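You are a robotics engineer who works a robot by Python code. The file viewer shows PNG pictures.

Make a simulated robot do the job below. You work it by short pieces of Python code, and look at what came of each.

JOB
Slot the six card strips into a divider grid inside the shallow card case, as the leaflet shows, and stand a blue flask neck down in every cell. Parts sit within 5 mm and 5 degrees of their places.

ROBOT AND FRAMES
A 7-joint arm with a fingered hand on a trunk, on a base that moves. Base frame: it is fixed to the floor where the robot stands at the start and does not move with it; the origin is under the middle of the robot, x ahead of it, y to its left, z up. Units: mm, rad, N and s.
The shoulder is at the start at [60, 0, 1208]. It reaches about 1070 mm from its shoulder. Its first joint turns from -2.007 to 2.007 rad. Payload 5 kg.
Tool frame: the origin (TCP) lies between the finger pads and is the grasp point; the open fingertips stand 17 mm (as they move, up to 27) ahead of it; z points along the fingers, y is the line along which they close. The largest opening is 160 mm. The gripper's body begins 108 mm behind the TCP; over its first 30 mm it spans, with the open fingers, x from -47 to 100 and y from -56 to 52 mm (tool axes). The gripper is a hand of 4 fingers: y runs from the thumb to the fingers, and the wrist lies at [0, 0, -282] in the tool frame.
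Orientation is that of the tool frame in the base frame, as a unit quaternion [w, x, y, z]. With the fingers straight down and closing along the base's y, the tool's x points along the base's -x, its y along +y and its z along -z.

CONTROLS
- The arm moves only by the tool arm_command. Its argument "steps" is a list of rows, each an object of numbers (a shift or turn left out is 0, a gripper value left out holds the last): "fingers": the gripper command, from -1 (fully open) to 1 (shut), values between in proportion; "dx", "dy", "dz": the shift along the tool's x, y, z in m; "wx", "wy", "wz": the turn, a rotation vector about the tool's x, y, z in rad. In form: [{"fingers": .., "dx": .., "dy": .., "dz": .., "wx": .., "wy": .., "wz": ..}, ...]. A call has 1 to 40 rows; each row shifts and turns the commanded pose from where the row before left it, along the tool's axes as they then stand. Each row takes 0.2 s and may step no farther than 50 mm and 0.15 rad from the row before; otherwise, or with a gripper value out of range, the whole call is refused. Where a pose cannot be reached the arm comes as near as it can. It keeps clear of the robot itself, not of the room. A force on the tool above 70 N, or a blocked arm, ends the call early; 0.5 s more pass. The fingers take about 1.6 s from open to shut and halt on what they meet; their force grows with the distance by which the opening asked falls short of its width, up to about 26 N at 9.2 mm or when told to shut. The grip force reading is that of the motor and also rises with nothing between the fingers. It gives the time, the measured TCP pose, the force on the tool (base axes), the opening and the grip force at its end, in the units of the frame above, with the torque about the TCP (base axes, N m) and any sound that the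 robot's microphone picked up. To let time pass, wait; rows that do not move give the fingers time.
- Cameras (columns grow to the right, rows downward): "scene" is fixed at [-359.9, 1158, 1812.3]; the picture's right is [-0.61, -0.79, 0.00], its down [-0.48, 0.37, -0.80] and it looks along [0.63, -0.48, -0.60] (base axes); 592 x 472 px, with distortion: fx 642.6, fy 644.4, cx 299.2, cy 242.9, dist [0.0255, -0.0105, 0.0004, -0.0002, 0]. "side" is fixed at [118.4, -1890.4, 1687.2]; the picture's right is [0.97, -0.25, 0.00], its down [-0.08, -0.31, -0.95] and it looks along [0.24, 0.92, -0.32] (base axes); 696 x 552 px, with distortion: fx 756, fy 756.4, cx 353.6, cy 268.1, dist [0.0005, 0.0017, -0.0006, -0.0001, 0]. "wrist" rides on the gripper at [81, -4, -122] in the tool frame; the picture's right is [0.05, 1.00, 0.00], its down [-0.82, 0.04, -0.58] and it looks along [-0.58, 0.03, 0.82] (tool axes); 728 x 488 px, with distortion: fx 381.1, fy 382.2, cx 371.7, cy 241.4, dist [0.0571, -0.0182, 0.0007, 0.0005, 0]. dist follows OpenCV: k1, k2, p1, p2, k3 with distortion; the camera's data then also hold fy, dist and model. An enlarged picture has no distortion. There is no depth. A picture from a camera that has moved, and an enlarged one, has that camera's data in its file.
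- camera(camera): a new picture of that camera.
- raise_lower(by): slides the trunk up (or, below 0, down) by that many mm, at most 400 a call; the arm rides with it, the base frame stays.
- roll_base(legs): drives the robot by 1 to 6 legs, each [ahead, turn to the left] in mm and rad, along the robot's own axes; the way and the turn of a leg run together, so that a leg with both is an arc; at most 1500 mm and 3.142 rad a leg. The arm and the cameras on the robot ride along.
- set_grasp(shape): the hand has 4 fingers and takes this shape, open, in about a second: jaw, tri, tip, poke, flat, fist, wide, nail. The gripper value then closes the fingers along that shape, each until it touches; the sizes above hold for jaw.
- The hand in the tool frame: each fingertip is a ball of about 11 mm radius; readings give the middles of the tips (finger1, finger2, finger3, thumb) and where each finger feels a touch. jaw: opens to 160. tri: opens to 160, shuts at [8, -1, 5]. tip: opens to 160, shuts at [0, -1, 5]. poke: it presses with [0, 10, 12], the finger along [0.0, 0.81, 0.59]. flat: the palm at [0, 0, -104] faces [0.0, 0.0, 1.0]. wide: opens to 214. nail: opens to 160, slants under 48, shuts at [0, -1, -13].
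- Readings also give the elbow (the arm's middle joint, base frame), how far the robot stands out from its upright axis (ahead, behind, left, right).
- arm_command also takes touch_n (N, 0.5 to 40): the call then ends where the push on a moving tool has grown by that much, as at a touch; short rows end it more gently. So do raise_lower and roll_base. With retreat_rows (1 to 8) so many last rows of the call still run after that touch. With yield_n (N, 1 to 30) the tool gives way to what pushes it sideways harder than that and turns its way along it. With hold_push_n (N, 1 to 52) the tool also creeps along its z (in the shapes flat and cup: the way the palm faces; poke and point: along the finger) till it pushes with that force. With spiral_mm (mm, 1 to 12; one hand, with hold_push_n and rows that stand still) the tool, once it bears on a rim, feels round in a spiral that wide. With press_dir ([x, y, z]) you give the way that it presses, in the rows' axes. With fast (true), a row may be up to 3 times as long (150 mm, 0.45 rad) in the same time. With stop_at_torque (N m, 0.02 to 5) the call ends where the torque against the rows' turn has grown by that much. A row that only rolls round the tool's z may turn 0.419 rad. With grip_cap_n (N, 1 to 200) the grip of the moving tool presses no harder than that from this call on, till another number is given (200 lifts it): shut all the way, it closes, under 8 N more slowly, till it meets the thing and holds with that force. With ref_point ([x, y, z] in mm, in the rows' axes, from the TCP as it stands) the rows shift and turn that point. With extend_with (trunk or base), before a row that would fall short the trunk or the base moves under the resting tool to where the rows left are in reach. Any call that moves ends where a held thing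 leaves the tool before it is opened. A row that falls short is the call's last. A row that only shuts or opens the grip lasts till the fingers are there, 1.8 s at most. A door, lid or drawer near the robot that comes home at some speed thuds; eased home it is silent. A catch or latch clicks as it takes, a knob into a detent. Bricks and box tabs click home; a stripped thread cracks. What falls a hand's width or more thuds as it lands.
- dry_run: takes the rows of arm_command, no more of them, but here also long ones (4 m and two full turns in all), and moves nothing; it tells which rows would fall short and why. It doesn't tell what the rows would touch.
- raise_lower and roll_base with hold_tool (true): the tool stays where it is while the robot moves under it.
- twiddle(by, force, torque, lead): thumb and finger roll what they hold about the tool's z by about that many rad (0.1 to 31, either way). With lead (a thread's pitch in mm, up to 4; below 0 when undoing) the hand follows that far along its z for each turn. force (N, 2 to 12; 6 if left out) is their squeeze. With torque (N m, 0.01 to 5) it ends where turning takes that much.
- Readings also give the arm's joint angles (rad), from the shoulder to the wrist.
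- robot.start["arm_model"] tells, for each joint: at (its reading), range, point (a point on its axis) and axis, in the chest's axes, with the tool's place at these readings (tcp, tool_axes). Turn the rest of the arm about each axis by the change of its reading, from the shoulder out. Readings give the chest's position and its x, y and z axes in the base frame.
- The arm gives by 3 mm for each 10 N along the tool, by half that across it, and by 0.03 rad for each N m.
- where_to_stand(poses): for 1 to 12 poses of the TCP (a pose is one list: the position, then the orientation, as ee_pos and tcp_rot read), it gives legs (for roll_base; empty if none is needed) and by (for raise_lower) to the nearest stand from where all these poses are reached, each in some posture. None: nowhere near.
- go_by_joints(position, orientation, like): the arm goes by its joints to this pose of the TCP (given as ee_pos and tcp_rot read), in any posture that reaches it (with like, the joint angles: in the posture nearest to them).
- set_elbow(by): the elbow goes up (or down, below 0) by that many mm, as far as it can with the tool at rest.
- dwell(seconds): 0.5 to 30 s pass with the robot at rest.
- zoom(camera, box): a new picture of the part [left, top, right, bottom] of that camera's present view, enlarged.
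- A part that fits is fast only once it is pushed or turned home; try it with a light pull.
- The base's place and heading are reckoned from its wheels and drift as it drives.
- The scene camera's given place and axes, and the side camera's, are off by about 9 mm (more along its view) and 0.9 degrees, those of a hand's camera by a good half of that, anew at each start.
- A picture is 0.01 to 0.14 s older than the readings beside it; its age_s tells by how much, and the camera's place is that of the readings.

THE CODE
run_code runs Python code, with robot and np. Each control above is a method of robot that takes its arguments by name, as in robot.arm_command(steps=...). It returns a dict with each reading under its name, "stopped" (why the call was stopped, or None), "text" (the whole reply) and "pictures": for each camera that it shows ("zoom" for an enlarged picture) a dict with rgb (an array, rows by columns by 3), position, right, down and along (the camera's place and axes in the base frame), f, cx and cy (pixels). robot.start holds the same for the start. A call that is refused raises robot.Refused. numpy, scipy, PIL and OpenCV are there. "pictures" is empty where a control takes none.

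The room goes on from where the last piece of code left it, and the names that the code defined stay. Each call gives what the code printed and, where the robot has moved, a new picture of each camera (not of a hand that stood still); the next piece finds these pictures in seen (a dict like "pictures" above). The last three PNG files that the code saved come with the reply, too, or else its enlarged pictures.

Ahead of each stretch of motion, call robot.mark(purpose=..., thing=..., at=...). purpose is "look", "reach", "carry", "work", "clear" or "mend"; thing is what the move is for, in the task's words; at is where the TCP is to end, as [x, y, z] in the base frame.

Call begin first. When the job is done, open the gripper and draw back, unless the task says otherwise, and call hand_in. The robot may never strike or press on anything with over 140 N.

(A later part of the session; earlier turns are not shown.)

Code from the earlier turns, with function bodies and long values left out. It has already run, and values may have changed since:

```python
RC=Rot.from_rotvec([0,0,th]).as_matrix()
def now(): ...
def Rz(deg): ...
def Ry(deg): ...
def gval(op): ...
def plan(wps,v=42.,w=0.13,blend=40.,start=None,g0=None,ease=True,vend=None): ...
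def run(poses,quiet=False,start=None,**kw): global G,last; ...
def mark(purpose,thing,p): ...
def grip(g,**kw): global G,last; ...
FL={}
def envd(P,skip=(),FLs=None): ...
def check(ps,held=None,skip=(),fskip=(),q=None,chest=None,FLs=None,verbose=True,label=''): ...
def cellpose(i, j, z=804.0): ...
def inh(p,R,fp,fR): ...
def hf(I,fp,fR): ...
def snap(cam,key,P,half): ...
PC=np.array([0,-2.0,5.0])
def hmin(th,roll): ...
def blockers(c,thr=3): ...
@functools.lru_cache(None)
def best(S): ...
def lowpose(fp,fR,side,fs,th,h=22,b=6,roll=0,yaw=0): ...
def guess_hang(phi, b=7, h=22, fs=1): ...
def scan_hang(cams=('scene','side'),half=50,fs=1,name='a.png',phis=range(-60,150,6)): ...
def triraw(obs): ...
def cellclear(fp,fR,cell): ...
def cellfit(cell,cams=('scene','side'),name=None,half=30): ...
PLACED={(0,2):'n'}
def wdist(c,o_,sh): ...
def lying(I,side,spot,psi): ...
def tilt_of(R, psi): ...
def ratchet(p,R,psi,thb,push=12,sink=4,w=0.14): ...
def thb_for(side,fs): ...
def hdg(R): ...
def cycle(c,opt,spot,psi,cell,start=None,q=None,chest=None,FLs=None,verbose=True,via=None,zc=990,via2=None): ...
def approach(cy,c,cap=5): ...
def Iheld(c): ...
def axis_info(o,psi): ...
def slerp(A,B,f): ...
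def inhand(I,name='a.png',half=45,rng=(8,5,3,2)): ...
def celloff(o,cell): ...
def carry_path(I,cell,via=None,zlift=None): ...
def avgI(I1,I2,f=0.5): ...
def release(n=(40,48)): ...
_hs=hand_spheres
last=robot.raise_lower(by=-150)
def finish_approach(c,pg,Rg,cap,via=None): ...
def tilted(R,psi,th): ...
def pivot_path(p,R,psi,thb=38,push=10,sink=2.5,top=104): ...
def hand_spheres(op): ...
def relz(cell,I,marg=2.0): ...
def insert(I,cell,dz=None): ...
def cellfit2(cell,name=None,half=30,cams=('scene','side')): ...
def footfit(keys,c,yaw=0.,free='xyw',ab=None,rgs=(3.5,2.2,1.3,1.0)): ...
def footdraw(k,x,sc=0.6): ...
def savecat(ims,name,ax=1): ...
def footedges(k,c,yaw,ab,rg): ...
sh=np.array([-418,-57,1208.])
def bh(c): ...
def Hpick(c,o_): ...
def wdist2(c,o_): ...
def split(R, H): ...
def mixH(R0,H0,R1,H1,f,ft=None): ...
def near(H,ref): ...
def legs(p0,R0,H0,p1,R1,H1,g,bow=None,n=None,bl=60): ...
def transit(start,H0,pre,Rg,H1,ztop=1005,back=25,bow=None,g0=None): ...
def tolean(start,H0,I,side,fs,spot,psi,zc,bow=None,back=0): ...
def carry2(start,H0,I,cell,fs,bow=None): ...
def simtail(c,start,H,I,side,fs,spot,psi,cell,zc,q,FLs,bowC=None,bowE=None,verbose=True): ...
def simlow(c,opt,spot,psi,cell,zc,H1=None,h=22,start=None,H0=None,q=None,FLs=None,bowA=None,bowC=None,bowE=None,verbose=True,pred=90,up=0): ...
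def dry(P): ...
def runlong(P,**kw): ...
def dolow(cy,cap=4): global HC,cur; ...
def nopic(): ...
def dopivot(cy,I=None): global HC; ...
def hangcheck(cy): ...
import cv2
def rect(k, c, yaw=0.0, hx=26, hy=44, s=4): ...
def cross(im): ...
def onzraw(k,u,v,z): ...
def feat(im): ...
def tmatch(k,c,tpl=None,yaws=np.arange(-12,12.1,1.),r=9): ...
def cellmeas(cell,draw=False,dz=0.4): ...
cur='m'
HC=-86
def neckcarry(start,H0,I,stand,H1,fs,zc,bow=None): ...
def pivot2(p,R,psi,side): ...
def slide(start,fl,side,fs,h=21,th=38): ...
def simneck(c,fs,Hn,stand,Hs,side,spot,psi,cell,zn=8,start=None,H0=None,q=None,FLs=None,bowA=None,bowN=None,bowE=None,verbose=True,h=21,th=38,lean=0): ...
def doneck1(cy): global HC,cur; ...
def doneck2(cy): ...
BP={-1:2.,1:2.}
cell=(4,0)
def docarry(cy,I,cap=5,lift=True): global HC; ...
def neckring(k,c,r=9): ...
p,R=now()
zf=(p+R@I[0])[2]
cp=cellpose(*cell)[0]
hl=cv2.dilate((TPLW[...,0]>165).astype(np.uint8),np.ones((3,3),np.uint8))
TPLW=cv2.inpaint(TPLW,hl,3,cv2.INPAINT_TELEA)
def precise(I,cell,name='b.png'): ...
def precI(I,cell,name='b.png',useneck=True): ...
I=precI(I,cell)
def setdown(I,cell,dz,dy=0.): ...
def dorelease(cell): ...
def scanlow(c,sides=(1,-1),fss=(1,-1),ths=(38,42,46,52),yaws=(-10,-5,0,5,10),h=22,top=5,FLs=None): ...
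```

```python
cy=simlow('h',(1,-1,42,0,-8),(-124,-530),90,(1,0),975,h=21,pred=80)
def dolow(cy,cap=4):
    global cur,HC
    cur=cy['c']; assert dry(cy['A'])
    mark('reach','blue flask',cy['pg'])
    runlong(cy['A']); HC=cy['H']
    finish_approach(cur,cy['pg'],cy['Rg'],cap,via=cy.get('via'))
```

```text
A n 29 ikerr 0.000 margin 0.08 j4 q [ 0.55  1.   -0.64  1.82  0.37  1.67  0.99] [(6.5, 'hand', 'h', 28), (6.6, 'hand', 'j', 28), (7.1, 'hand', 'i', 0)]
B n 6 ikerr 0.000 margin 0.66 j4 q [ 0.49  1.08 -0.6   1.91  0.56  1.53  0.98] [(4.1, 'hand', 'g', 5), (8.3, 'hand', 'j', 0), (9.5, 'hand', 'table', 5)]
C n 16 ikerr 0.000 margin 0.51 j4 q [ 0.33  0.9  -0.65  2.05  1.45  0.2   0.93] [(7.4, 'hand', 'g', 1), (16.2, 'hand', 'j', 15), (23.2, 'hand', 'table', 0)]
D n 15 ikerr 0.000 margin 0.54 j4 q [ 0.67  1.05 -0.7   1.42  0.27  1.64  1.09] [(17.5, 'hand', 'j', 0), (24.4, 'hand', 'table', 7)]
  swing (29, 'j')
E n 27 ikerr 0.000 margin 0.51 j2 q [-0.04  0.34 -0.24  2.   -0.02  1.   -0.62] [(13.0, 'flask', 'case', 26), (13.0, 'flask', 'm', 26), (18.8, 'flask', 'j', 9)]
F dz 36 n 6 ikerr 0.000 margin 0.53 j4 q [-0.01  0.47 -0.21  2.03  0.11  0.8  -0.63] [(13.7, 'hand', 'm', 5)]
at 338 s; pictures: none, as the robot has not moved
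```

```python
cy=simlow('h',(1,-1,42,0,-8),(-126,-532),90,(1,0),975,h=21,pred=80,bowA=(25,-10,0))
dolow(cy); nopic()
```

```text
A n 29 ikerr 0.000 margin 0.13 j4 q [ 0.52  1.02 -0.69  1.82  0.39  1.71  0.95] [(6.5, 'hand', 'h', 28), (6.6, 'hand', 'j', 28), (7.1, 'hand', 'i', 0)]
B n 6 ikerr 0.000 margin 0.66 j4 q [ 0.45  1.11 -0.64  1.91  0.58  1.57  0.94] [(4.1, 'hand', 'g', 5), (8.3, 'hand', 'j', 0), (9.5, 'hand', 'table', 5)]
C n 16 ikerr 0.000 margin 0.51 j4 q [ 0.22  0.98 -0.79  2.05  1.51  0.34  0.87] [(7.4, 'hand', 'g', 1), (18.8, 'hand', 'j', 15), (23.2, 'hand', 'table', 0)]
D n 15 ikerr 0.000 margin 0.54 j4 q [ 0.65  1.07 -0.74  1.42  0.29  1.66  1.06] [(20.1, 'hand', 'j', 0), (24.4, 'hand', 'table', 7)]
  swing (31, 'edge')
E n 27 ikerr 0.000 margin 0.52 j4 q [-0.09  0.34 -0.3   2.    0.    1.   -0.64] [(13.0, 'flask', 'case', 26), (13.0, 'flask', 'm', 26), (18.9, 'flask', 'j', 9)]
F dz 36 n 6 ikerr 0.000 margin 0.53 j4 q [-0.05  0.48 -0.26  2.03  0.14  0.81 -0.66] [(13.7, 'hand', 'm', 5)]
pos [-140.9 -330.7  885.1] op 48.7 grip 0.0 F [-0.7  0.4  1. ] err [ 0.2 -1.2  0.8] rot [0.5 0.2 0.2] q [ 0.52  1.03 -0.69  1.81  0.38  1.73  0.95]
flask [-133.2 -265.8  800.1] moved [1.6 5.2 0. ] [ 0.   0.  -4.9] {'n': {'w': 60}, 'med': 0.66, 'grow': -1.74}
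wrist offset in tool [-3.9 -1.2  3.6] {'n': {'w': 60}, 'med': 0.66, 'grow': -1.74}
pos [-137.5 -276.4  822.9] op 47.7 grip 0.1 F [0.2 0.1 0.3] err [-1.1 -0.2 -1.9] rot [-0.4  0.2  0.1] q [ 0.44  1.11 -0.65  1.91  0.58  1.57  0.94]
pos [-137.5 -276.5  823.1] op 29.2 grip 3.9 F [ 0.1 -0.2  0.8] q [ 0.44  1.11 -0.65  1.91  0.58  1.57  0.94] touch: [None, [-1.3, 16.4, 7.0], None, [-0.4, -17.3, 4.0]]
pinch [ 2.3 -0.6 19.3] [[30.2, 118.1, -8.2], [-0.3, 23.9, 5.4], [-30.0, 116.7, -9.3], [0.2, -29.4, 4.4]]
at 347 s; pictures: scene, wrist, side, a.png
```

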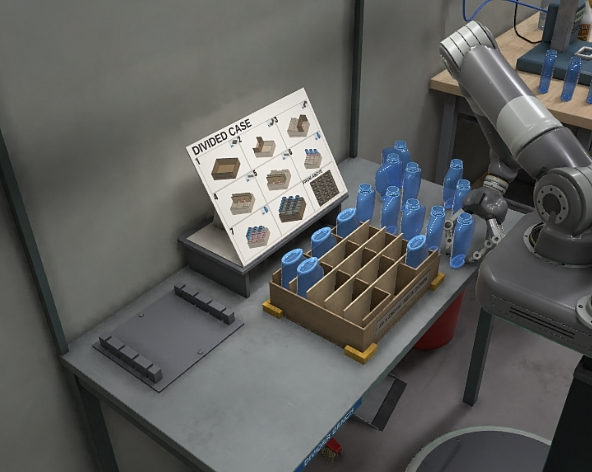

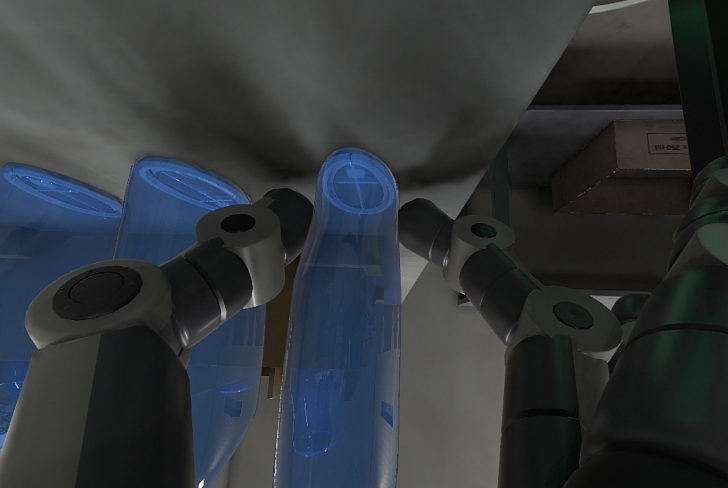

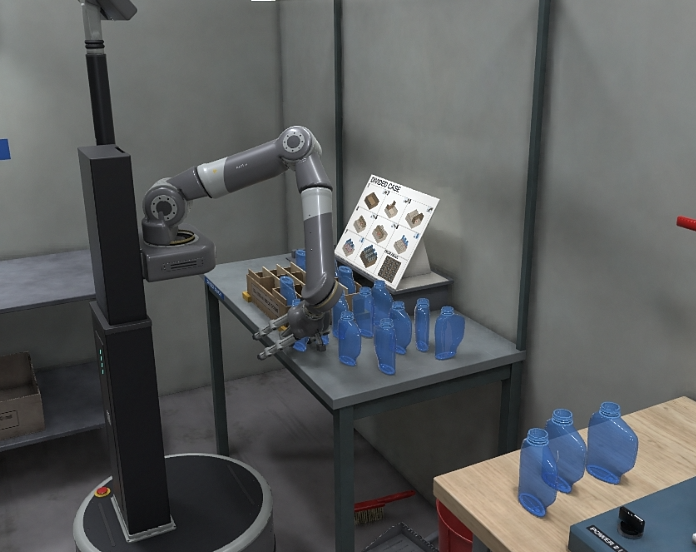

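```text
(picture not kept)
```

```python
OFF=np.array([0,3.5,0.])   # the hand reads about 3.5 mm further left than it is, on this side of the bench
def Iheld(c,yaw=0,off=OFF):
    p,R=now(); I=inh(p,R,FL[c][0]+off,Rz(yaw)@FL[c][1]); t=last['touch']; yc=(t[1][1]+t[3][1])/2
    pin=(PC-I[0])@I[1]; return np.array([0,yc,5.])-I[1]@[pin[0],0,pin[2]],I[1]
I=dopivot(cy,Iheld(cur,cy['opt'][4]))
```

```text
n 16 ikerr 0.000 margin 0.51 j4 q [ 0.2   0.99 -0.81  2.05  1.5   0.35  0.88] [(8.0, 'hand', 'g', 0), (18.6, 'hand', 'j', 15), (21.6, 'hand', 'table', 0)]
pos [-127.1 -529.8  845.6] op 28.7 grip 3.5 F [-0.4 -0.7  0.1] err [ 0.9  0.1 -0.9] rot [ 0.2 -0.2 -0. ] q [ 0.19  1.   -0.83  2.05  1.5   0.38  0.88] touch: [None, [-1.0, 16.4, 7.2], None, [0.1, -17.6, 3.9]]
pos [-127.1 -516.2  911.6] op 28.1 grip 2.1 F [ 0.1  0.4 -0.2] err [-0.1 -0.2  1. ] rot [-0.3  0.2 -0.3] q [ 0.63  1.07 -0.76  1.42  0.3   1.67  1.05] touch: [None, [-0.7, 15.7, 8.4], None, [0.0, -18.0, 4.6]]
flask [-121.8 -532.1  885.8] moved [ 3.6 -2.  -4.5] [19.3 -1.5 -0.3] {'n': {'sc_': 22, 'si_': 17}, 'med': 0.61, 'grow': 0.79}
guess 95 phi 114.4 out-of-plane 0.7 yaw 1.2 pinch [ 0.9 -3.3 27.8]
flask tilt 17.5 hand tilt 23.7 phi 138.8 oop -0.1 yaw -10.6 pinch [ 8.4 -1.  17.5] low 878.2
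at 354 s; pictures: scene, wrist, side, a.png
```

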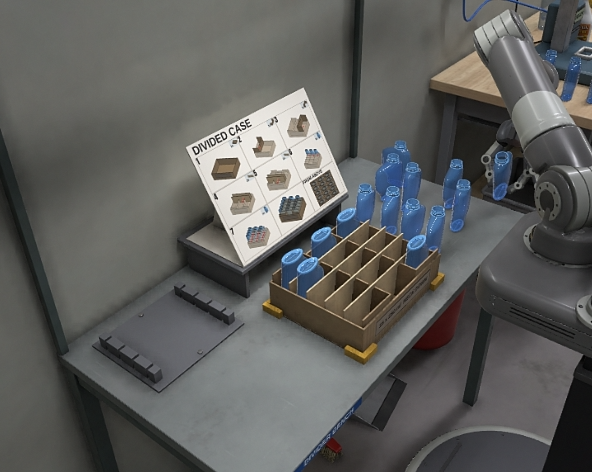

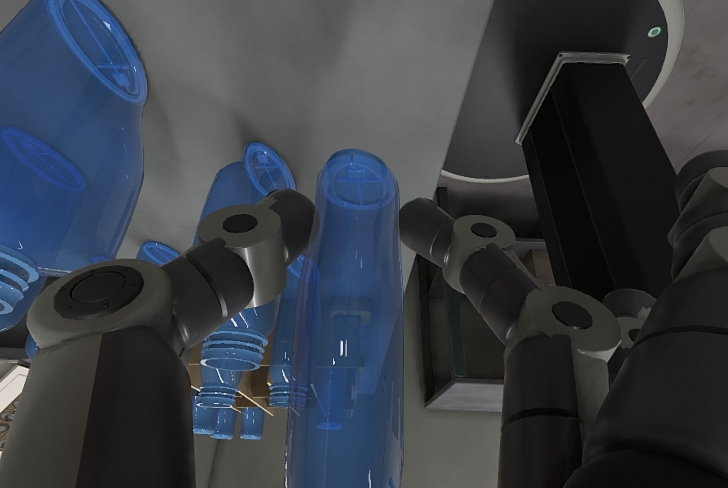

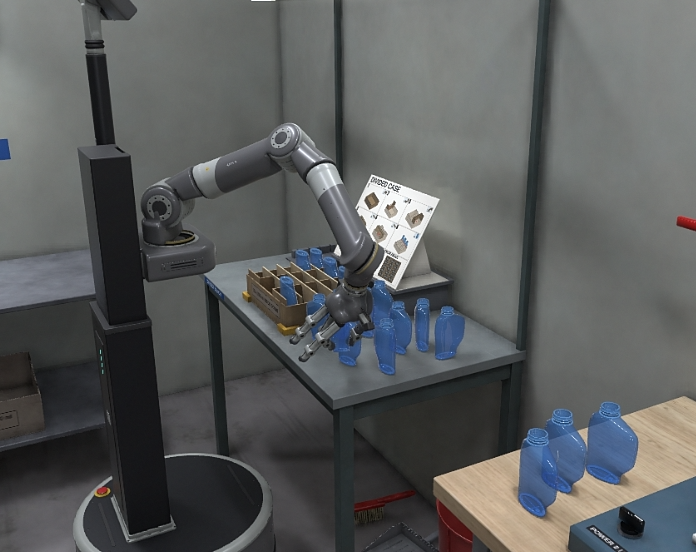

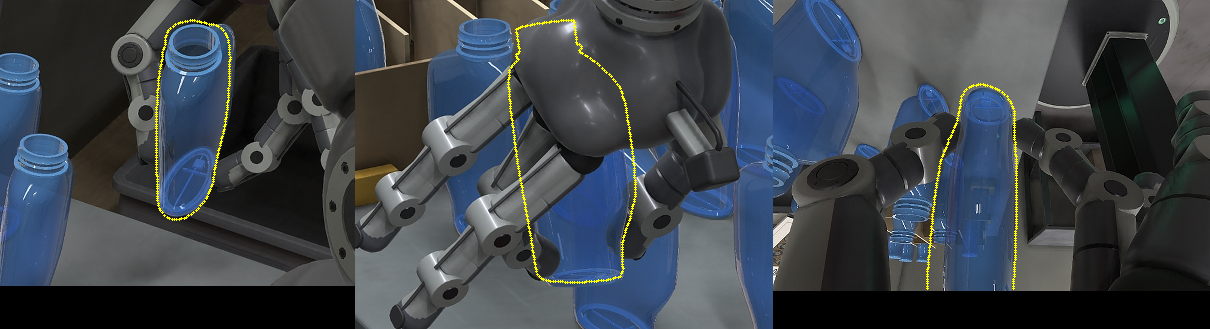

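```python
def Fz(): return (RC.T@np.array(last['force']))[2]
def feel(maxd=8):
    if Fz()>1.6: return
    p,R=now(); n=int(maxd/1.0); run([(p-[0,0,1.0*(i+1)],R,1.0) for i in range(n)],touch_n=1.8)
def dopivot(cy,I=None,C=None):
    global HC
    side,fs=cy['opt'][:2]; I=Iheld(cur) if I is None else I; H=HC
    if C is None: C,H=tolean(now(),HC,I,side,fs,cy['spot'],cy['psi'],cy['zc'],cy['bowC'])
    q,e,m,cl=check(C,held=I+(41,),skip=(cur,),fskip=('table',)); assert cl>1.5
    assert dry(C)
    mark(cy.get('purpose','carry'),'blue flask',C[-1][0]); runlong(C,grip_cap_n=4); HC=H
    feel(); assert Fz()>0.8 or last['stopped']
    p,R=now(); D=pivot2(p,R,cy['psi'],side)
    mark('work','blue flask',D[-1][0]); runlong(D,grip_cap_n=2)
    return hangcheck(cy)
TL={-1:63.,1:71.}
p,R=now(); fR=Rz(-90)@Ry(-17.7); I=inh(p,R,p+R@PC-fR@[5,0,19],fR)
pl,Rl=hf(I,*lying(I,1,cy['spot'],90))
C=plan([(pl+[0,0,10],Rl,1.0,8),(pl+[0,0,-1],Rl,1.0)],v=30,w=0.14); C=C[:-1]+[(pl+[0,0,2.5],Rl,1.0),C[-1]]
cy['purpose']='mend'
I=dopivot(cy,I,C)
```

```text
n 10 ikerr 0.000 margin 0.46 j4 q [ 0.15  1.01 -0.81  2.1   1.93  0.28  0.56] [(13.6, 'hand', 'j', 9)]
pos [-127.8 -529.   845. ] op 28.7 grip 4.5 F [-0.7  0.2  0.4] err [ 0.2  0.5 -0.3] rot [ 0.2 -0.4  0.3] q [ 0.15  1.02 -0.81  2.1   1.94  0.3   0.53] touch: [None, [-0.7, 15.7, 7.0], None, [0.3, -17.8, 3.1]]
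pos [-127.7 -529.8  843.2] op 28.8 grip 3.9 F [0.1 0.8 0.6] err [ 0.1 -0.8  6.2] rot [-0.   0.   0.1] q [ 0.14  1.02 -0.81  2.1   1.94  0.3   0.53] STOPPED: stopped in row 4: the force on the tool changed by as much as was asked; the commanded pose now lies on the ro touch: [None, [-1.2, 15.1, 6.6], None, [0.3, -17.7, 4.2]]
pos [-127.9 -515.   911.5] op 27.3 grip 1.7 F [-0.4  1.1 -0.1] err [-0.2  1.2  0.9] rot [-0.  -0.1 -0.2] q [ 0.68  1.04 -0.69  1.43  0.27  1.62  1.1 ] touch: [None, [0.8, 14.8, 6.3], None, [-0.9, -19.3, 5.1]]
flask [-125.9 -528.9  916.7] moved [ 0.2  3.4 -2.9] [ 1.9 -3.9  1.6] {'n': {'sc_': 74, 'si_': 45}, 'med': 0.33, 'grow': -0.18}
guess 15 phi 17.0 out-of-plane -2.0 yaw 3.7 pinch [ 5.6 -0.4 17.8]
flask tilt 142.0 hand tilt 24.0 phi 14.1 oop -1.1 yaw 0.2 pinch [ 4.2 -1.3 20.3] low 800.3
at 362 s; pictures: scene, wrist, side, a.png
```

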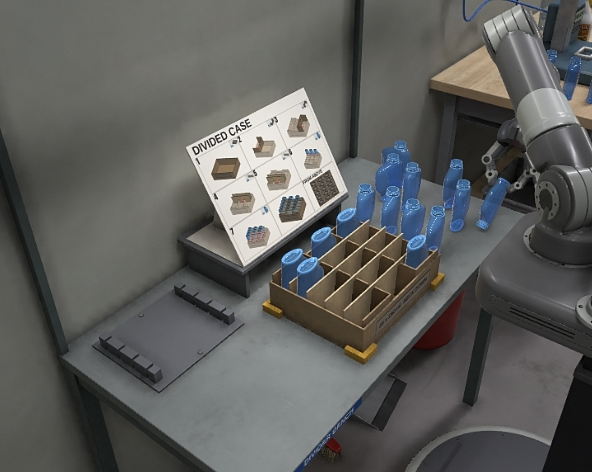

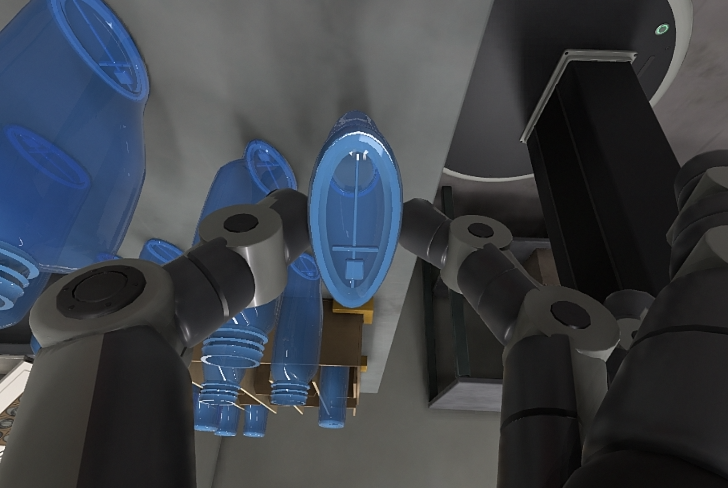

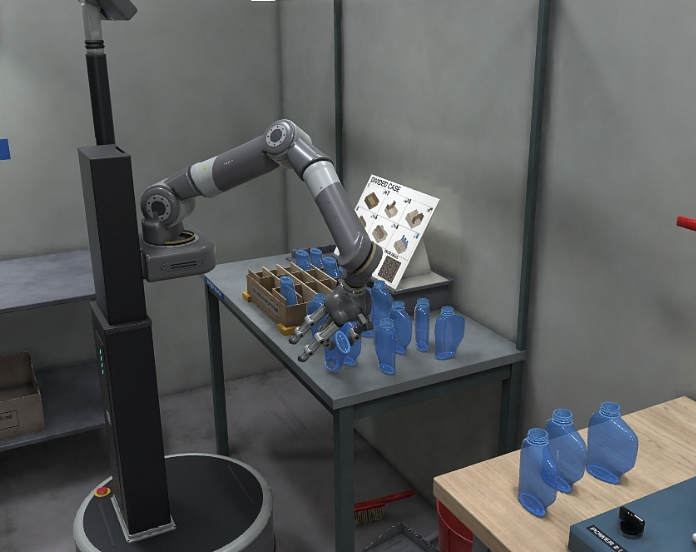

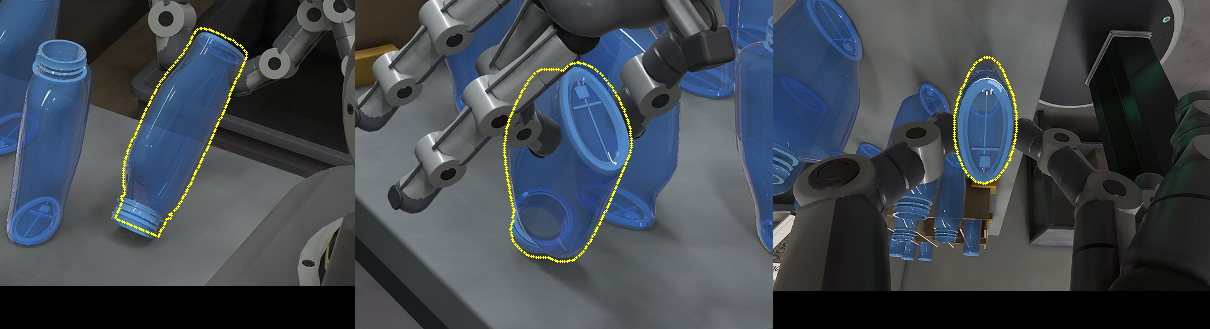

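```python
cy['purpose']='carry'; cell=cy['cell']
def plusphi(I,cy,deg):
    # expected extra swing at lift-off
    side,fs=cy['opt'][:2]; sg=1 if side*fs==-1 else -1; Q=Ry(sg*deg); return PC+Q@(I[0]-PC),Q@I[1]
I=docarry(cy,plusphi(I,cy,4))
I=precI(I,cell,None)
dz=relz(cell,I)+0.5
insert(I,cell,dz=dz+14)
I=precI(I,cell); print(dz)
```

```text
n 27 ikerr 0.000 margin 0.48 j4 q [-0.01  0.34 -0.25  2.    0.07  1.01 -0.72] [(13.0, 'flask', 'case', 26), (13.0, 'flask', 'm', 26), (20.1, 'flask', 'j', 9), (24.8, 'flask', 'f', 16)]
pos [  53.  -105.  1040.6] op 27.3 grip 4.9 F [-0.1 -0.6 -0.1] err [ 0.1 -1.2 -1. ] rot [ 0.1 -0.   0. ] q [ 0.02  0.34 -0.22  2.    0.06  1.01 -0.71] touch: [None, [0.8, 15.5, 5.5], None, [0.2, -18.2, 4.6]]
foot [  3.4   0.2 109.4] neck [ -1.4 -10.2 109.9] rot [-4.3  2.  -0.2] {'n': {'sc_': 94, 'si_': 85}, 'med': 0.47, 'grow': -1.0}
foot [  1.8   2.4 109. ] neck [ -1.6 -10.3 109.6] rot [-5.2  1.5  1.3] {'n': {'sc_': 93, 'si_': 83, 'w': 46}, 'med': 0.57, 'grow': -0.28}
release at 30.5
z 109.2 scene foot [1.3 0.5] 4.0 0.57 | wrist foot [2.  1.3] 0.0 0.71 neck [-3.4 -7. ] 11
  used foot [  2.    0.5 109.2] neck [ -3.4  -9.5 109.7] rot [-4.1  2.3  1.1]  pinch [ 4.7  0.1 18. ]
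release at 45.0
 n 7 ikerr 0.000 margin 0.50 j4 q [ 0.11  0.44 -0.16  2.06  0.3   0.83 -0.86] [(8.2, 'flask', 'm', 6), (17.0, 'hand', 'm', 6)]
cell clearance 2.6
pos [  50.5 -104.3  976.2] op 27.3 grip 5.3 F [-1.2 -0.   0.6] err [-0.8  0.4  0.2] rot [-0.4  0.4  0. ] q [ 0.11  0.44 -0.16  2.06  0.28  0.83 -0.84] touch: [None, [0.8, 15.6, 5.9], None, [-0.3, -17.7, 5.0]]
z 45.2 scene foot [-2.1  1.8] 0.0 0.78 | wrist foot [-0.8  0.2] -1.0 0.68 neck [-2. -1.] 11
  used foot [-1.4  1.8 45.2] neck [-2.6  0.7 45.2] rot [-0.5  0.5 -1.1]  pinch [ 6.  -0.7 18. ]
31.0
at 370 s; pictures: scene, wrist, side, a.png, b.png
```

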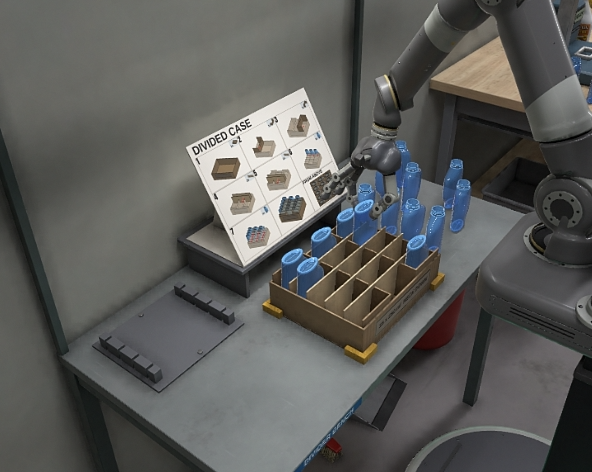

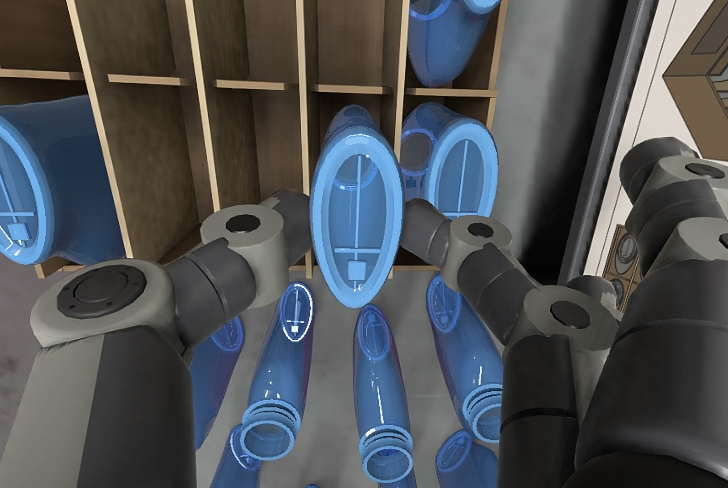

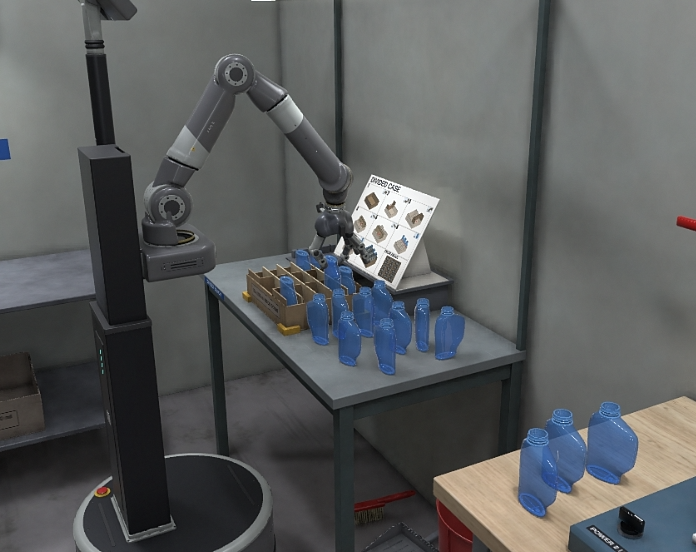

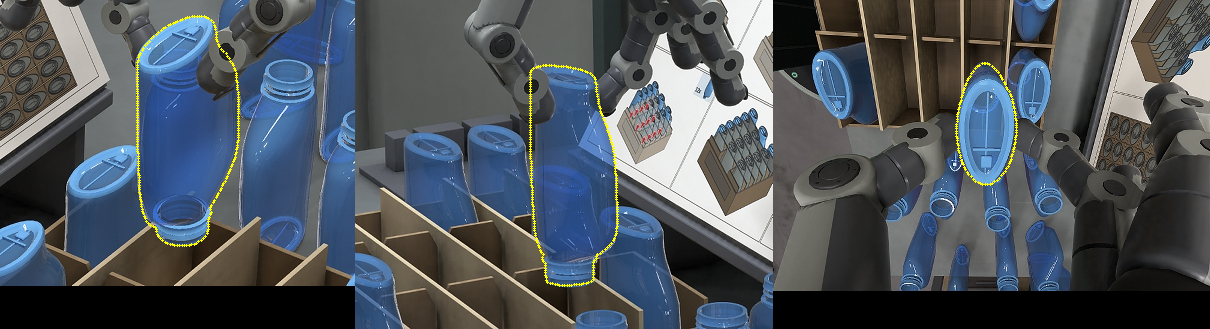

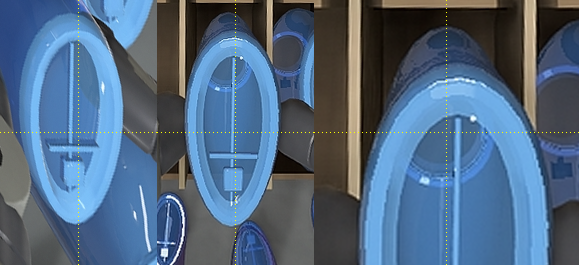

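```python
def precI(I,cell,name='b.png',useneck=True):
    cs,ys,ss,cw,yw,sw,cn,sn=precise(I,cell,name); p,R=now(); fp=p+R@I[0]; fR=R@I[1]
    a=fR[:,2].copy()
    if useneck and sn>8 and sw>0.25 and np.linalg.norm((cn-cw)[:2]/124.5-a[:2])<0.07: a[:2]=0.3*a[:2]+0.7*((cn-cw)[:2]/124.5); a/=np.linalg.norm(a)
    else: print('  (neck ring not used)')
    ests=[(ys-1.0,ss)]*int(ss>0.3)+[(yw+0.5,sw*1.5)]*int(sw>0.25); yaw=sum(y*w for y,w in ests)/sum(w for y,w in ests) if ests else 0
    es=[cs+[0.5,0,0]]*int(ss>0.33)+[cw+[0,0.5*np.sign(R[1,0]),0]]*int(sw>0.35); f=np.mean(es,0) if es else fp
    b=Rz(yaw)@[0,-1,0]; b-=a*(b@a); b/=np.linalg.norm(b); fR=np.c_[b,np.cross(a,b),a]
    print('  used',celloff((f,fR,''),cell),'pinch',((p+R@PC-f)@fR).round(1)); return inh(p,R,f,fR)
I=precI(I,cell,None)
setdown(I,cell,dz+0.5,dy=-1.8)
precise(I,cell,None)
dorelease(cell)
```

```text
z 45.2 scene foot [-2.1  1.8] -1.0 0.77 | wrist foot [-0.7  0.5] -1.0 0.67 neck [-1.8 -0.9] 11
  used foot [-1.1  1.4 45.2] neck [-2.4  0.  45.2] rot [-0.6  0.5 -1.2]  pinch [ 5.5 -0.5 18. ]
pos [  52.6 -106.9  962.2] op 27.3 grip 4.8 F [-0.9 -0.8 -0.7] err [ 0.7  0.4 -0.2] rot [-0.1  0.1 -0.2] q [ 0.14  0.47 -0.14  2.06  0.32  0.8  -0.89] touch: [None, [1.1, 14.1, 5.5], None, [-0.1, -18.6, 4.7]]
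z 31.2 scene foot [ 0.7 -2. ] 0.0 0.80 | wrist foot [ 1.1 -4.4] 0.0 0.74 neck [ 0.9 -3.9] 12
pos [  52.4 -106.9  962.6] op 48.1 grip 0.0 F [ 0.1 -0.   0.6] err [-0.2 -0.   0.4] rot [ 0.1 -0.2 -0.2] q [ 0.14  0.47 -0.14  2.06  0.32  0.8  -0.89]
cell (1, 0) off [1.6 1. ] yaw 1.0 score 0.78
   wrist [1. 0.] 0.0 0.69
at 372 s; pictures: scene, wrist, side, a.png
```

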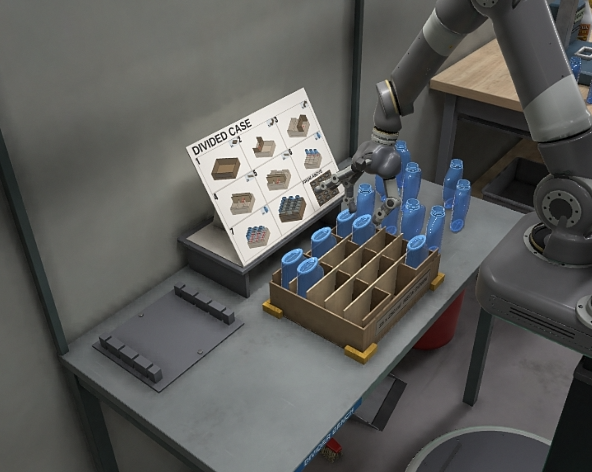

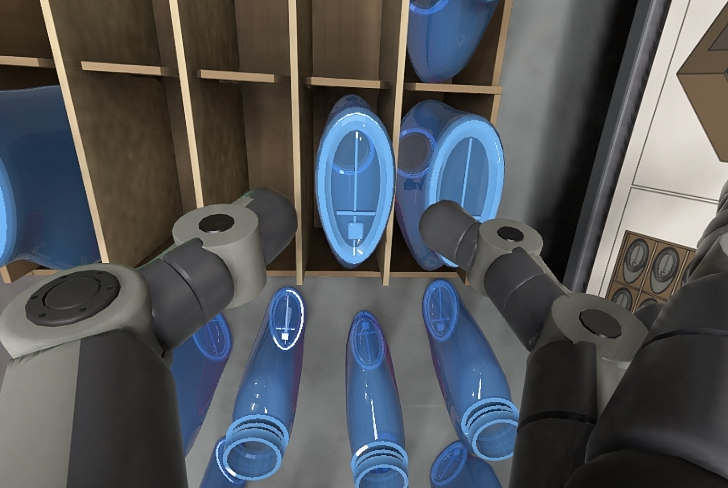

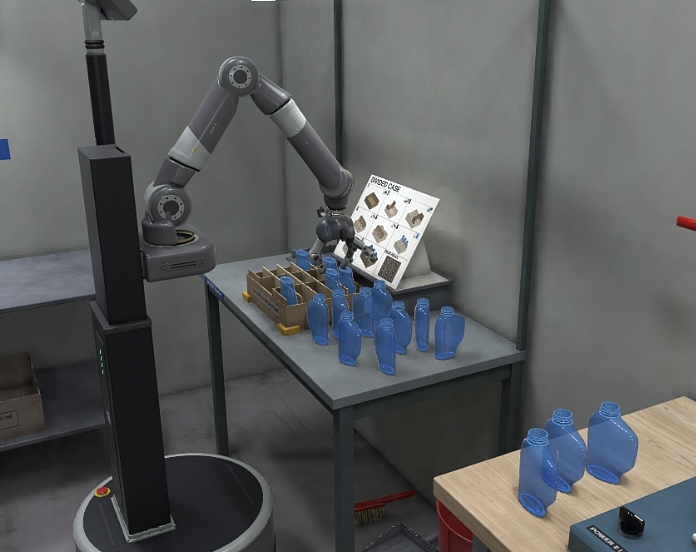

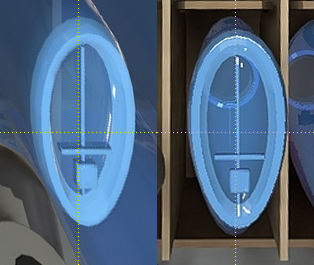

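```python
def carry2(start,H0,I,cell,fs,bow=None):
    cp,cR=cellpose(*cell); po,Rf=hf(I,cp+[0,0,113],cR); p,R=start; top=hf(I,cp+[0,0,168],cR)[0]; H1=-90 if fs==1 else 90
    p0=np.r_[p[:2],top[2]-15]; R0=mixH(R,H0,Rf,H1,0.1,0.7)
    return plan([(p0,R0,1.0,70)]+legs(p0,R0,H0+(H1-H0)*0.1,top,Rf,H1,1.0,bow,bl=40)+[(po,Rf,1.0)],start=start,g0=1.0,v=42,w=0.14),H1
rem='abcdefgjk'
BL={}
for c in rem:
    BL[c]=[(o_,b&frozenset(rem)) for o_,b in blockers(c,3) if wdist2(c,o_)<765 and o_[2]<60]
    d={}
    for o_,b in BL[c]:
        if not any(b2<b for _,b2 in BL[c]): d.setdefault(''.join(sorted(b)),[]).append(o_)
    print(c,round(bh(c)),{k:v[:3] for k,v in d.items()})
best.cache_clear(); print(best(frozenset(rem)))
scanlow('j',top=3)
```

```text
a 1 {'bc': [(-1, -1, 38, 0, 8)]}
b 69 {'ac': [(-1, 1, 38, 0, -8), (-1, -1, 38, 0, -8), (-1, -1, 50, 3, -8)]}
c -83 {'be': [(-1, 1, 38, 0, 0), (-1, -1, 38, 0, 0)], 'ejk': [(-1, -1, 38, 0, 8)], 'def': [(-1, -1, 50, 3, 0)]}
d -80 {}
e 99 {'cdfg': [(-1, 1, 38, 0, -8), (-1, 1, 38, 0, 0), (-1, 1, 50, 3, -8)]}
f -95 {'deg': [(1, 1, 38, 0, 0), (1, 1, 38, 0, 8)], 'egj': [(1, -1, 38, 0, -8), (1, -1, 38, 0, 0), (1, -1, 50, 3, -8)]}
g 102 {'fj': [(-1, 1, 38, 0, -8), (-1, 1, 38, 0, 0), (-1, 1, 38, 0, 8)]}
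j -78 {'': [(-1, -1, 38, 0, 8)]}
k 92 {'cj': [(1, 1, 38, 0, -8), (1, 1, 38, 0, 0), (1, 1, 38, 0, 8)]}
(4, (('j', (-1, -1, 38, 0, 8)), ('a', 'neck'), ('c', 'neck'), ('b', (-1, 1, 38, 0, -8)), ('k', (1, 1, 38, 0, -8)), ('d', 'neck'), ('f', 'neck'), ('g', (-1, 1, 38, 0, -8)), ('e', (-1, 1, 38, 0, -8))))
j 4.2 g (-1, -1, 38, 0, 10) -68 390
j -2.4 g (-1, -1, 38, 0, 5) -73 398
j -7.3 g (-1, -1, 38, 0, 0) -78 408
at 372 s; pictures: none, as the robot has not moved
```

```python
def hand_spheres(op):
    S=_hs(op); ex=[[0,-10.5-op/2-4,13.2,4.5],[0,10+op/2+5,13.5,3.8]]
    if op<40: ex+=[[30,97,3.5,11.5],[-30,97,3.5,11.5]]
    return np.r_[S,ex]
cy=simneck('g',1,-78,(-122,-520),-90,-1,(-124,-528),90,(2,1),zn=150,th=42,h=21)
cy=simneck('g',1,-78,(-122,-520),-90,-1,(-124,-528),90,(2,1),zn=10,th=42,h=21,bowN=(-38,0,0))
```

```text
A n 24 ikerr 0.000 margin 0.29 j4 q [-0.33  0.52 -0.99  2.25  0.47  0.83  1.58] [(18.3, 'hand', 'm', 0), (19.4, 'hand', 'f', 23), (20.8, 'hand', 'h', 0), (21.1, 'hand', 'g', 23)]
B n 3 ikerr 0.000 margin 0.31 j4 q [-0.26  0.58 -0.9   2.26  0.59  0.76  1.52] [(6.0, 'hand', 'f', 1)]
N n 18 ikerr 0.000 margin 0.31 j4 q [ 0.37  0.85 -0.87  1.8   0.54  1.06  1.25] [(12.7, 'hand', 'f', 0), (16.1, 'flask', 'j', 8)]
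S n 11 ikerr 0.000 margin 0.77 j4 q [ 0.92  1.41 -0.53  0.91  0.05  2.08  0.99] [(9.5, 'hand', 'table', 10)]
  own flask [np.float64(4.8), np.float64(4.6), np.float64(4.6), np.float64(4.9), np.float64(6.1), np.float64(7.2), np.float64(4.8), np.float64(3.5), np.float64(3.4), np.float64(3.1)]
C n 12 ikerr 0.000 margin 0.54 j4 q [ 0.35  0.91 -0.65  2.02  1.23  0.26  1.09] [(17.0, 'hand', 'j', 10), (20.1, 'hand', 'table', 0)]
D n 15 ikerr 0.000 margin 0.57 j4 q [ 0.67  1.04 -0.68  1.43  0.26  1.62  1.1 ] [(18.3, 'hand', 'j', 0), (21.3, 'hand', 'table', 6)]
  swing (28, 'j')
E n 19 ikerr 0.000 margin 0.35 j4 q [-1.23  0.49 -1.21  2.15  0.2   1.01  2.63] [(13.0, 'flask', 'case', 18)]
F dz 2 n 7 ikerr 0.000 margin 0.37 j4 q [-1.    0.68 -0.92  2.2   0.54  0.76  2.52] [(6.4, 'hand', 'case', 6)]
A n 24 ikerr 0.000 margin 0.29 j4 q [-0.33  0.52 -0.99  2.25  0.47  0.83  1.58] [(18.3, 'hand', 'm', 0), (19.4, 'hand', 'f', 23), (20.8, 'hand', 'h', 0), (21.1, 'hand', 'g', 23)]
B n 3 ikerr 0.000 margin 0.31 j4 q [-0.26  0.58 -0.9   2.26  0.59  0.76  1.52] [(6.0, 'hand', 'f', 1)]
N n 15 ikerr 0.000 margin 0.31 j4 q [ 0.38  0.84 -0.85  1.8   0.52  1.05  1.26] [(11.6, 'hand', 'f', 0), (19.7, 'hand', 'j', 7)]
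S n 11 ikerr 0.000 margin 0.77 j4 q [ 0.93  1.41 -0.52  0.91  0.04  2.08  0.99] [(9.5, 'hand', 'table', 10)]
  own flask [np.float64(4.8), np.float64(4.6), np.float64(4.6), np.float64(4.9), np.float64(6.1), np.float64(7.2), np.float64(4.8), np.float64(3.5), np.float64(3.4), np.float64(3.1)]
C n 12 ikerr 0.000 margin 0.54 j4 q [ 0.37  0.9  -0.63  2.02  1.21  0.25  1.12] [(17.0, 'hand', 'j', 10), (20.1, 'hand', 'table', 0)]
D n 15 ikerr 0.000 margin 0.57 j4 q [ 0.68  1.03 -0.67  1.43  0.25  1.62  1.11] [(18.3, 'hand', 'j', 0), (21.3, 'hand', 'table', 6)]
  swing (28, 'j')
E n 19 ikerr 0.000 margin 0.30 j7 q [-1.2   0.46 -1.16  2.15  0.16  0.99  2.68] [(13.0, 'flask', 'case', 18)]
F dz 2 n 7 ikerr 0.000 margin 0.33 j7 q [-0.97  0.65 -0.88  2.2   0.5   0.73  2.57] [(6.4, 'hand', 'case', 6)]
at 372 s; pictures: none, as the robot has not moved
```

```python
doneck1(cy)
```

```text
pos [ -66.6 -262.   971.1] op 49.7 grip 0.1 F [-0.8 -0.3  0.2] err [ 1.5 -0.4 -0.5] rot [0.1 0.2 0.5] q [-0.34  0.54 -1.    2.24  0.49  0.84  1.55]
neck [ -65.2 -254.8  940.1] off [0.9 6.4] (0.16, 71) free z [ -65.2 -254.8  940.1]
shift [-3.1 -1.7  0.1]
pos [ -67.3 -258.4  937.5] op 43.5 grip 0.0 F [-0.8 -0.2  0.2] err [-0.2 -0.1 -1. ] rot [0.1 0.1 0.1] q [-0.28  0.6  -0.92  2.26  0.61  0.77  1.51]
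pos [ -67.4 -258.3  937.7] op 26.9 grip 4.6 F [ 0.3 -0.4  0.4] q [-0.28  0.59 -0.92  2.26  0.61  0.77  1.51] touch: [None, [1.3, 14.6, 6.9], None, [1.9, -15.5, 4.0]]
 n 15 ikerr 0.000 margin 0.31 j4 q [ 0.36  0.86 -0.87  1.79  0.54  1.06  1.25] [(10.5, 'hand', 'f', 0), (18.8, 'hand', 'j', 7)]
pos [-122.6 -519.8  938.3] op 27.0 grip 5.2 F [-0.4 -0.1  0.6] err [-0.2  0.3  1.1] rot [-0.1 -0.5 -0.1] q [ 0.36  0.85 -0.87  1.8   0.55  1.05  1.24] touch: [None, [1.1, 15.4, 6.1], None, [2.2, -16.3, 4.0]]
fixed [ 0.6 -7.9  0.4] [-1.2 -0.4 -5.9] {'n': {'sc_': 58, 'si_': 88}, 'med': 0.34, 'grow': -0.74} all [ 1.1 -6.4  0.1] [-0.4 -0.6 -6.2]
at 383 s; pictures: scene, wrist, side, a.png
```

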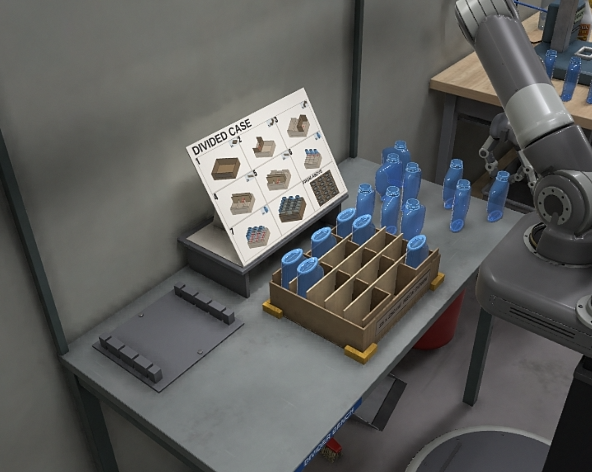

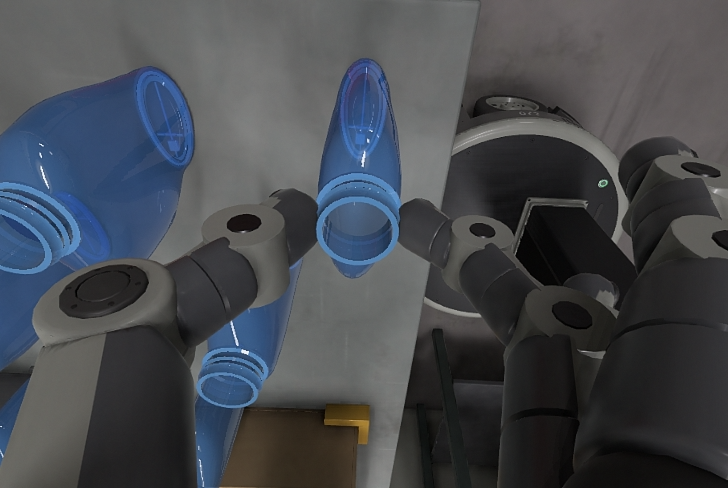

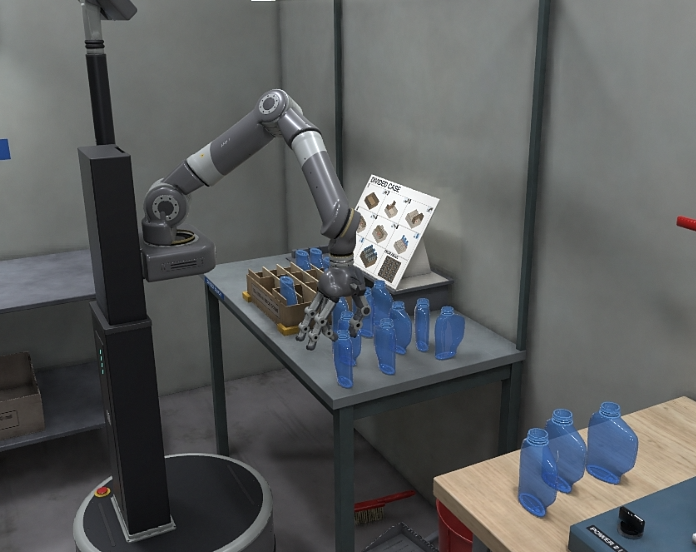

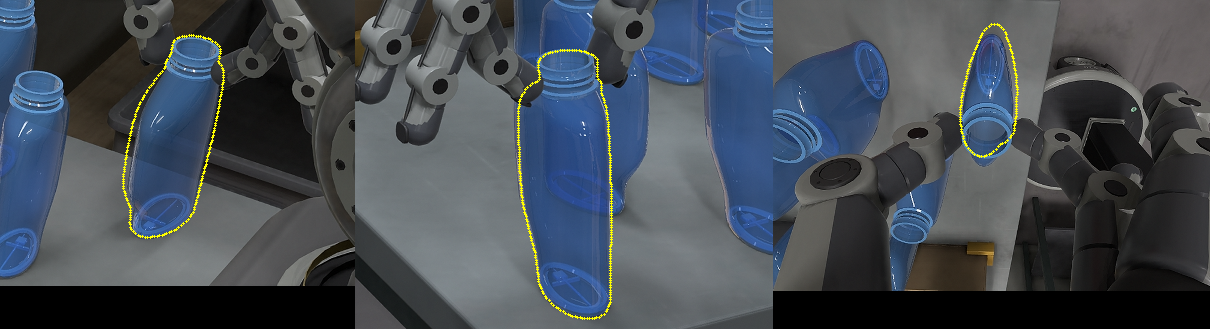

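```python
FL[cur]=(FL[cur][0]+[0,-2.7,0],FL[cur][1])
def doneck2(cy):
    side,fs=cy['opt']; S,pg,Rg=slide(now(),FL[cur],side,fs,cy['h'],cy['th']); assert dry(S)
    mark('reach','blue flask',pg); run(S[:1],quiet=True); runlong(S[1:]); grip(1.0,grip_cap_n=4)
    p,R=now(); print('pinch',((p+R@PC-FL[cur][0])@FL[cur][1]).round(1)); t=last['touch']; assert t[1] and t[3] and 25<last['opening']<36
    snap('wrist','wg',0,0)
doneck2(cy)
cy['purpose']='work'
I=dopivot(cy,Iheld(cur,off=0))
```

```text
pos [-123.4 -525.6  823.3] op 47.9 grip 0.1 F [-0.7 -0.3  0.4] err [-0.4 -1.7 -1.5] rot [ 0.1  0.2 -0.2] q [ 0.93  1.42 -0.53  0.88  0.04  2.1   0.99]
pos [-123.4 -525.8  823.4] op 29.0 grip 4.1 F [ 0.5  0.2 -0.7] q [ 0.93  1.42 -0.53  0.88  0.04  2.09  0.99] touch: [None, [1.7, 15.9, 6.7], None, [-0.3, -17.0, 4.5]]
pinch [ 0.2  0.4 19.6]
 n 12 ikerr 0.000 margin 0.54 j4 q [ 0.34  0.91 -0.65  2.02  1.23  0.27  1.1 ] [(16.5, 'hand', 'j', 11), (18.9, 'hand', 'table', 0)]
pos [-127.1 -524.1  840.7] op 29.0 grip 3.7 F [-0.4 -0.   0.3] err [-1.1  2.1 -0.2] rot [-0.  -0.1 -0.1] q [ 0.33  0.92 -0.67  2.03  1.26  0.29  1.08] touch: [None, [0.8, 16.1, 5.9], None, [0.3, -17.9, 4.2]]
pos [-126.9 -524.1  840.4] op 28.7 grip 3.6 F [0.1 1.3 0.4] err [ 0.2 -0.1  7.7] rot [0.1 0.1 0.1] q [ 0.33  0.92 -0.67  2.03  1.26  0.29  1.08] STOPPED: stopped in row 3: the force on the tool changed by as much as was asked; the commanded pose now lies on the ro touch: [None, [0.3, 15.6, 6.9], None, [-0.3, -18.6, 3.9]]
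pos [-127.  -511.1  911.4] op 28.8 grip 1.6 F [-0.6  0.4 -0.3] err [-0.1 -1.2  0.8] rot [-0.   0.1  0.2] q [ 0.66  1.04 -0.69  1.44  0.27  1.62  1.1 ] touch: [None, [0.0, 17.5, 5.2], None, [-0.5, -16.7, 4.3]]
flask [-125.4 -531.8  904.2] moved [-0.4  0.4 -4.1] [ 3.8 -4.2 -2. ] {'n': {'sc_': 63, 'si_': 18}, 'med': 0.52, 'grow': -0.5}
guess 80 phi 83.9 out-of-plane -0.8 yaw -4.6 pinch [ 4.4  0.3 22.4]
flask tilt 72.3 hand tilt 24.0 phi 83.7 oop -0.7 yaw -2.3 pinch [ 4.4  0.4 21.9] low 865.9
at 396 s; pictures: scene, wrist, side, a.png
```

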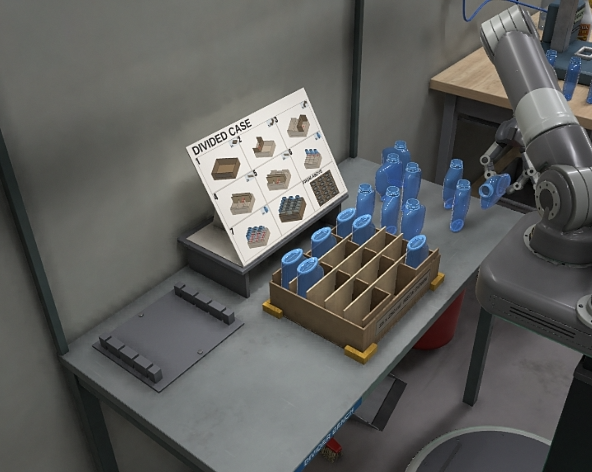

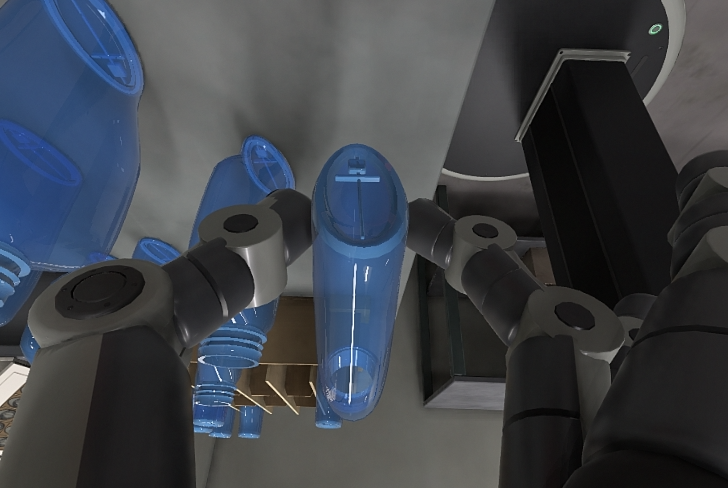

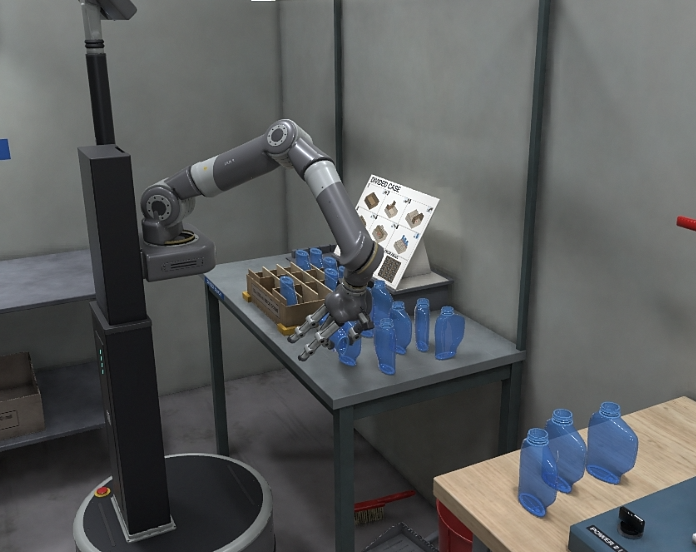

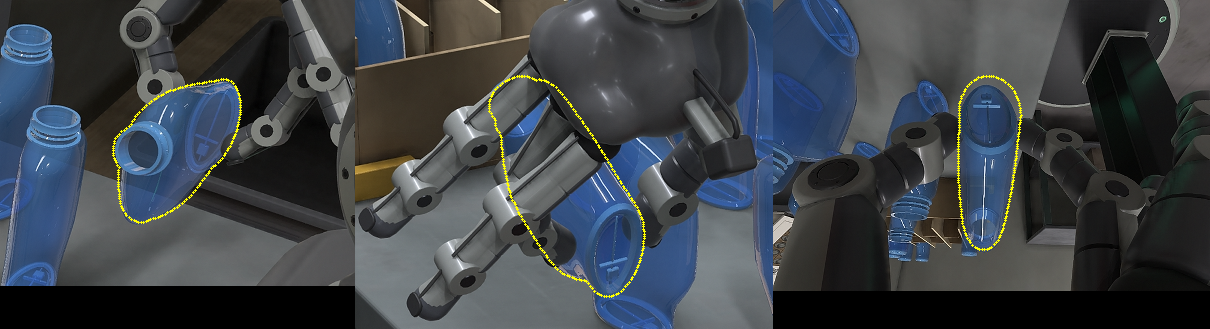

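```python
p,R=now(); mark('work','blue flask',p)
R1=tilted(R,90,16); c=p+R@PC
P=plan([(c+[0,0,-18]-R1@PC,R1,1.0)],v=8,w=0.06)
run(P,grip_cap_n=1.5)
I=hangcheck(cy)
```

```text
pos [-127.3 -508.8  894.6] op 29.9 grip 1.4 F [-0.1  0.3  1.6] err [-0.3  1.7  1. ] rot [ 0.1 -0.1 -0.4] q [ 0.57  1.   -0.74  1.57  0.41  1.39  1.15] touch: [None, [-1.7, 16.3, 6.5], None, [-1.3, -16.6, 4.6]]
flask [-125.6 -518.   910.7] moved [-0.3  0.4  0.6] [-0.8 -4.6  1.5] {'n': {'sc_': 78, 'si_': 58}, 'med': 0.37, 'grow': -0.81}
guess 30 phi 29.3 out-of-plane -2.2 yaw -4.4 pinch [ 7.4  1.1 22.2]
flask tilt 135.6 hand tilt 16.1 phi 28.4 oop -2.5 yaw -4.8 pinch [ 9.2  0.7 22.8] low 801.2
at 397 s; pictures: scene, wrist, side, a.png
```

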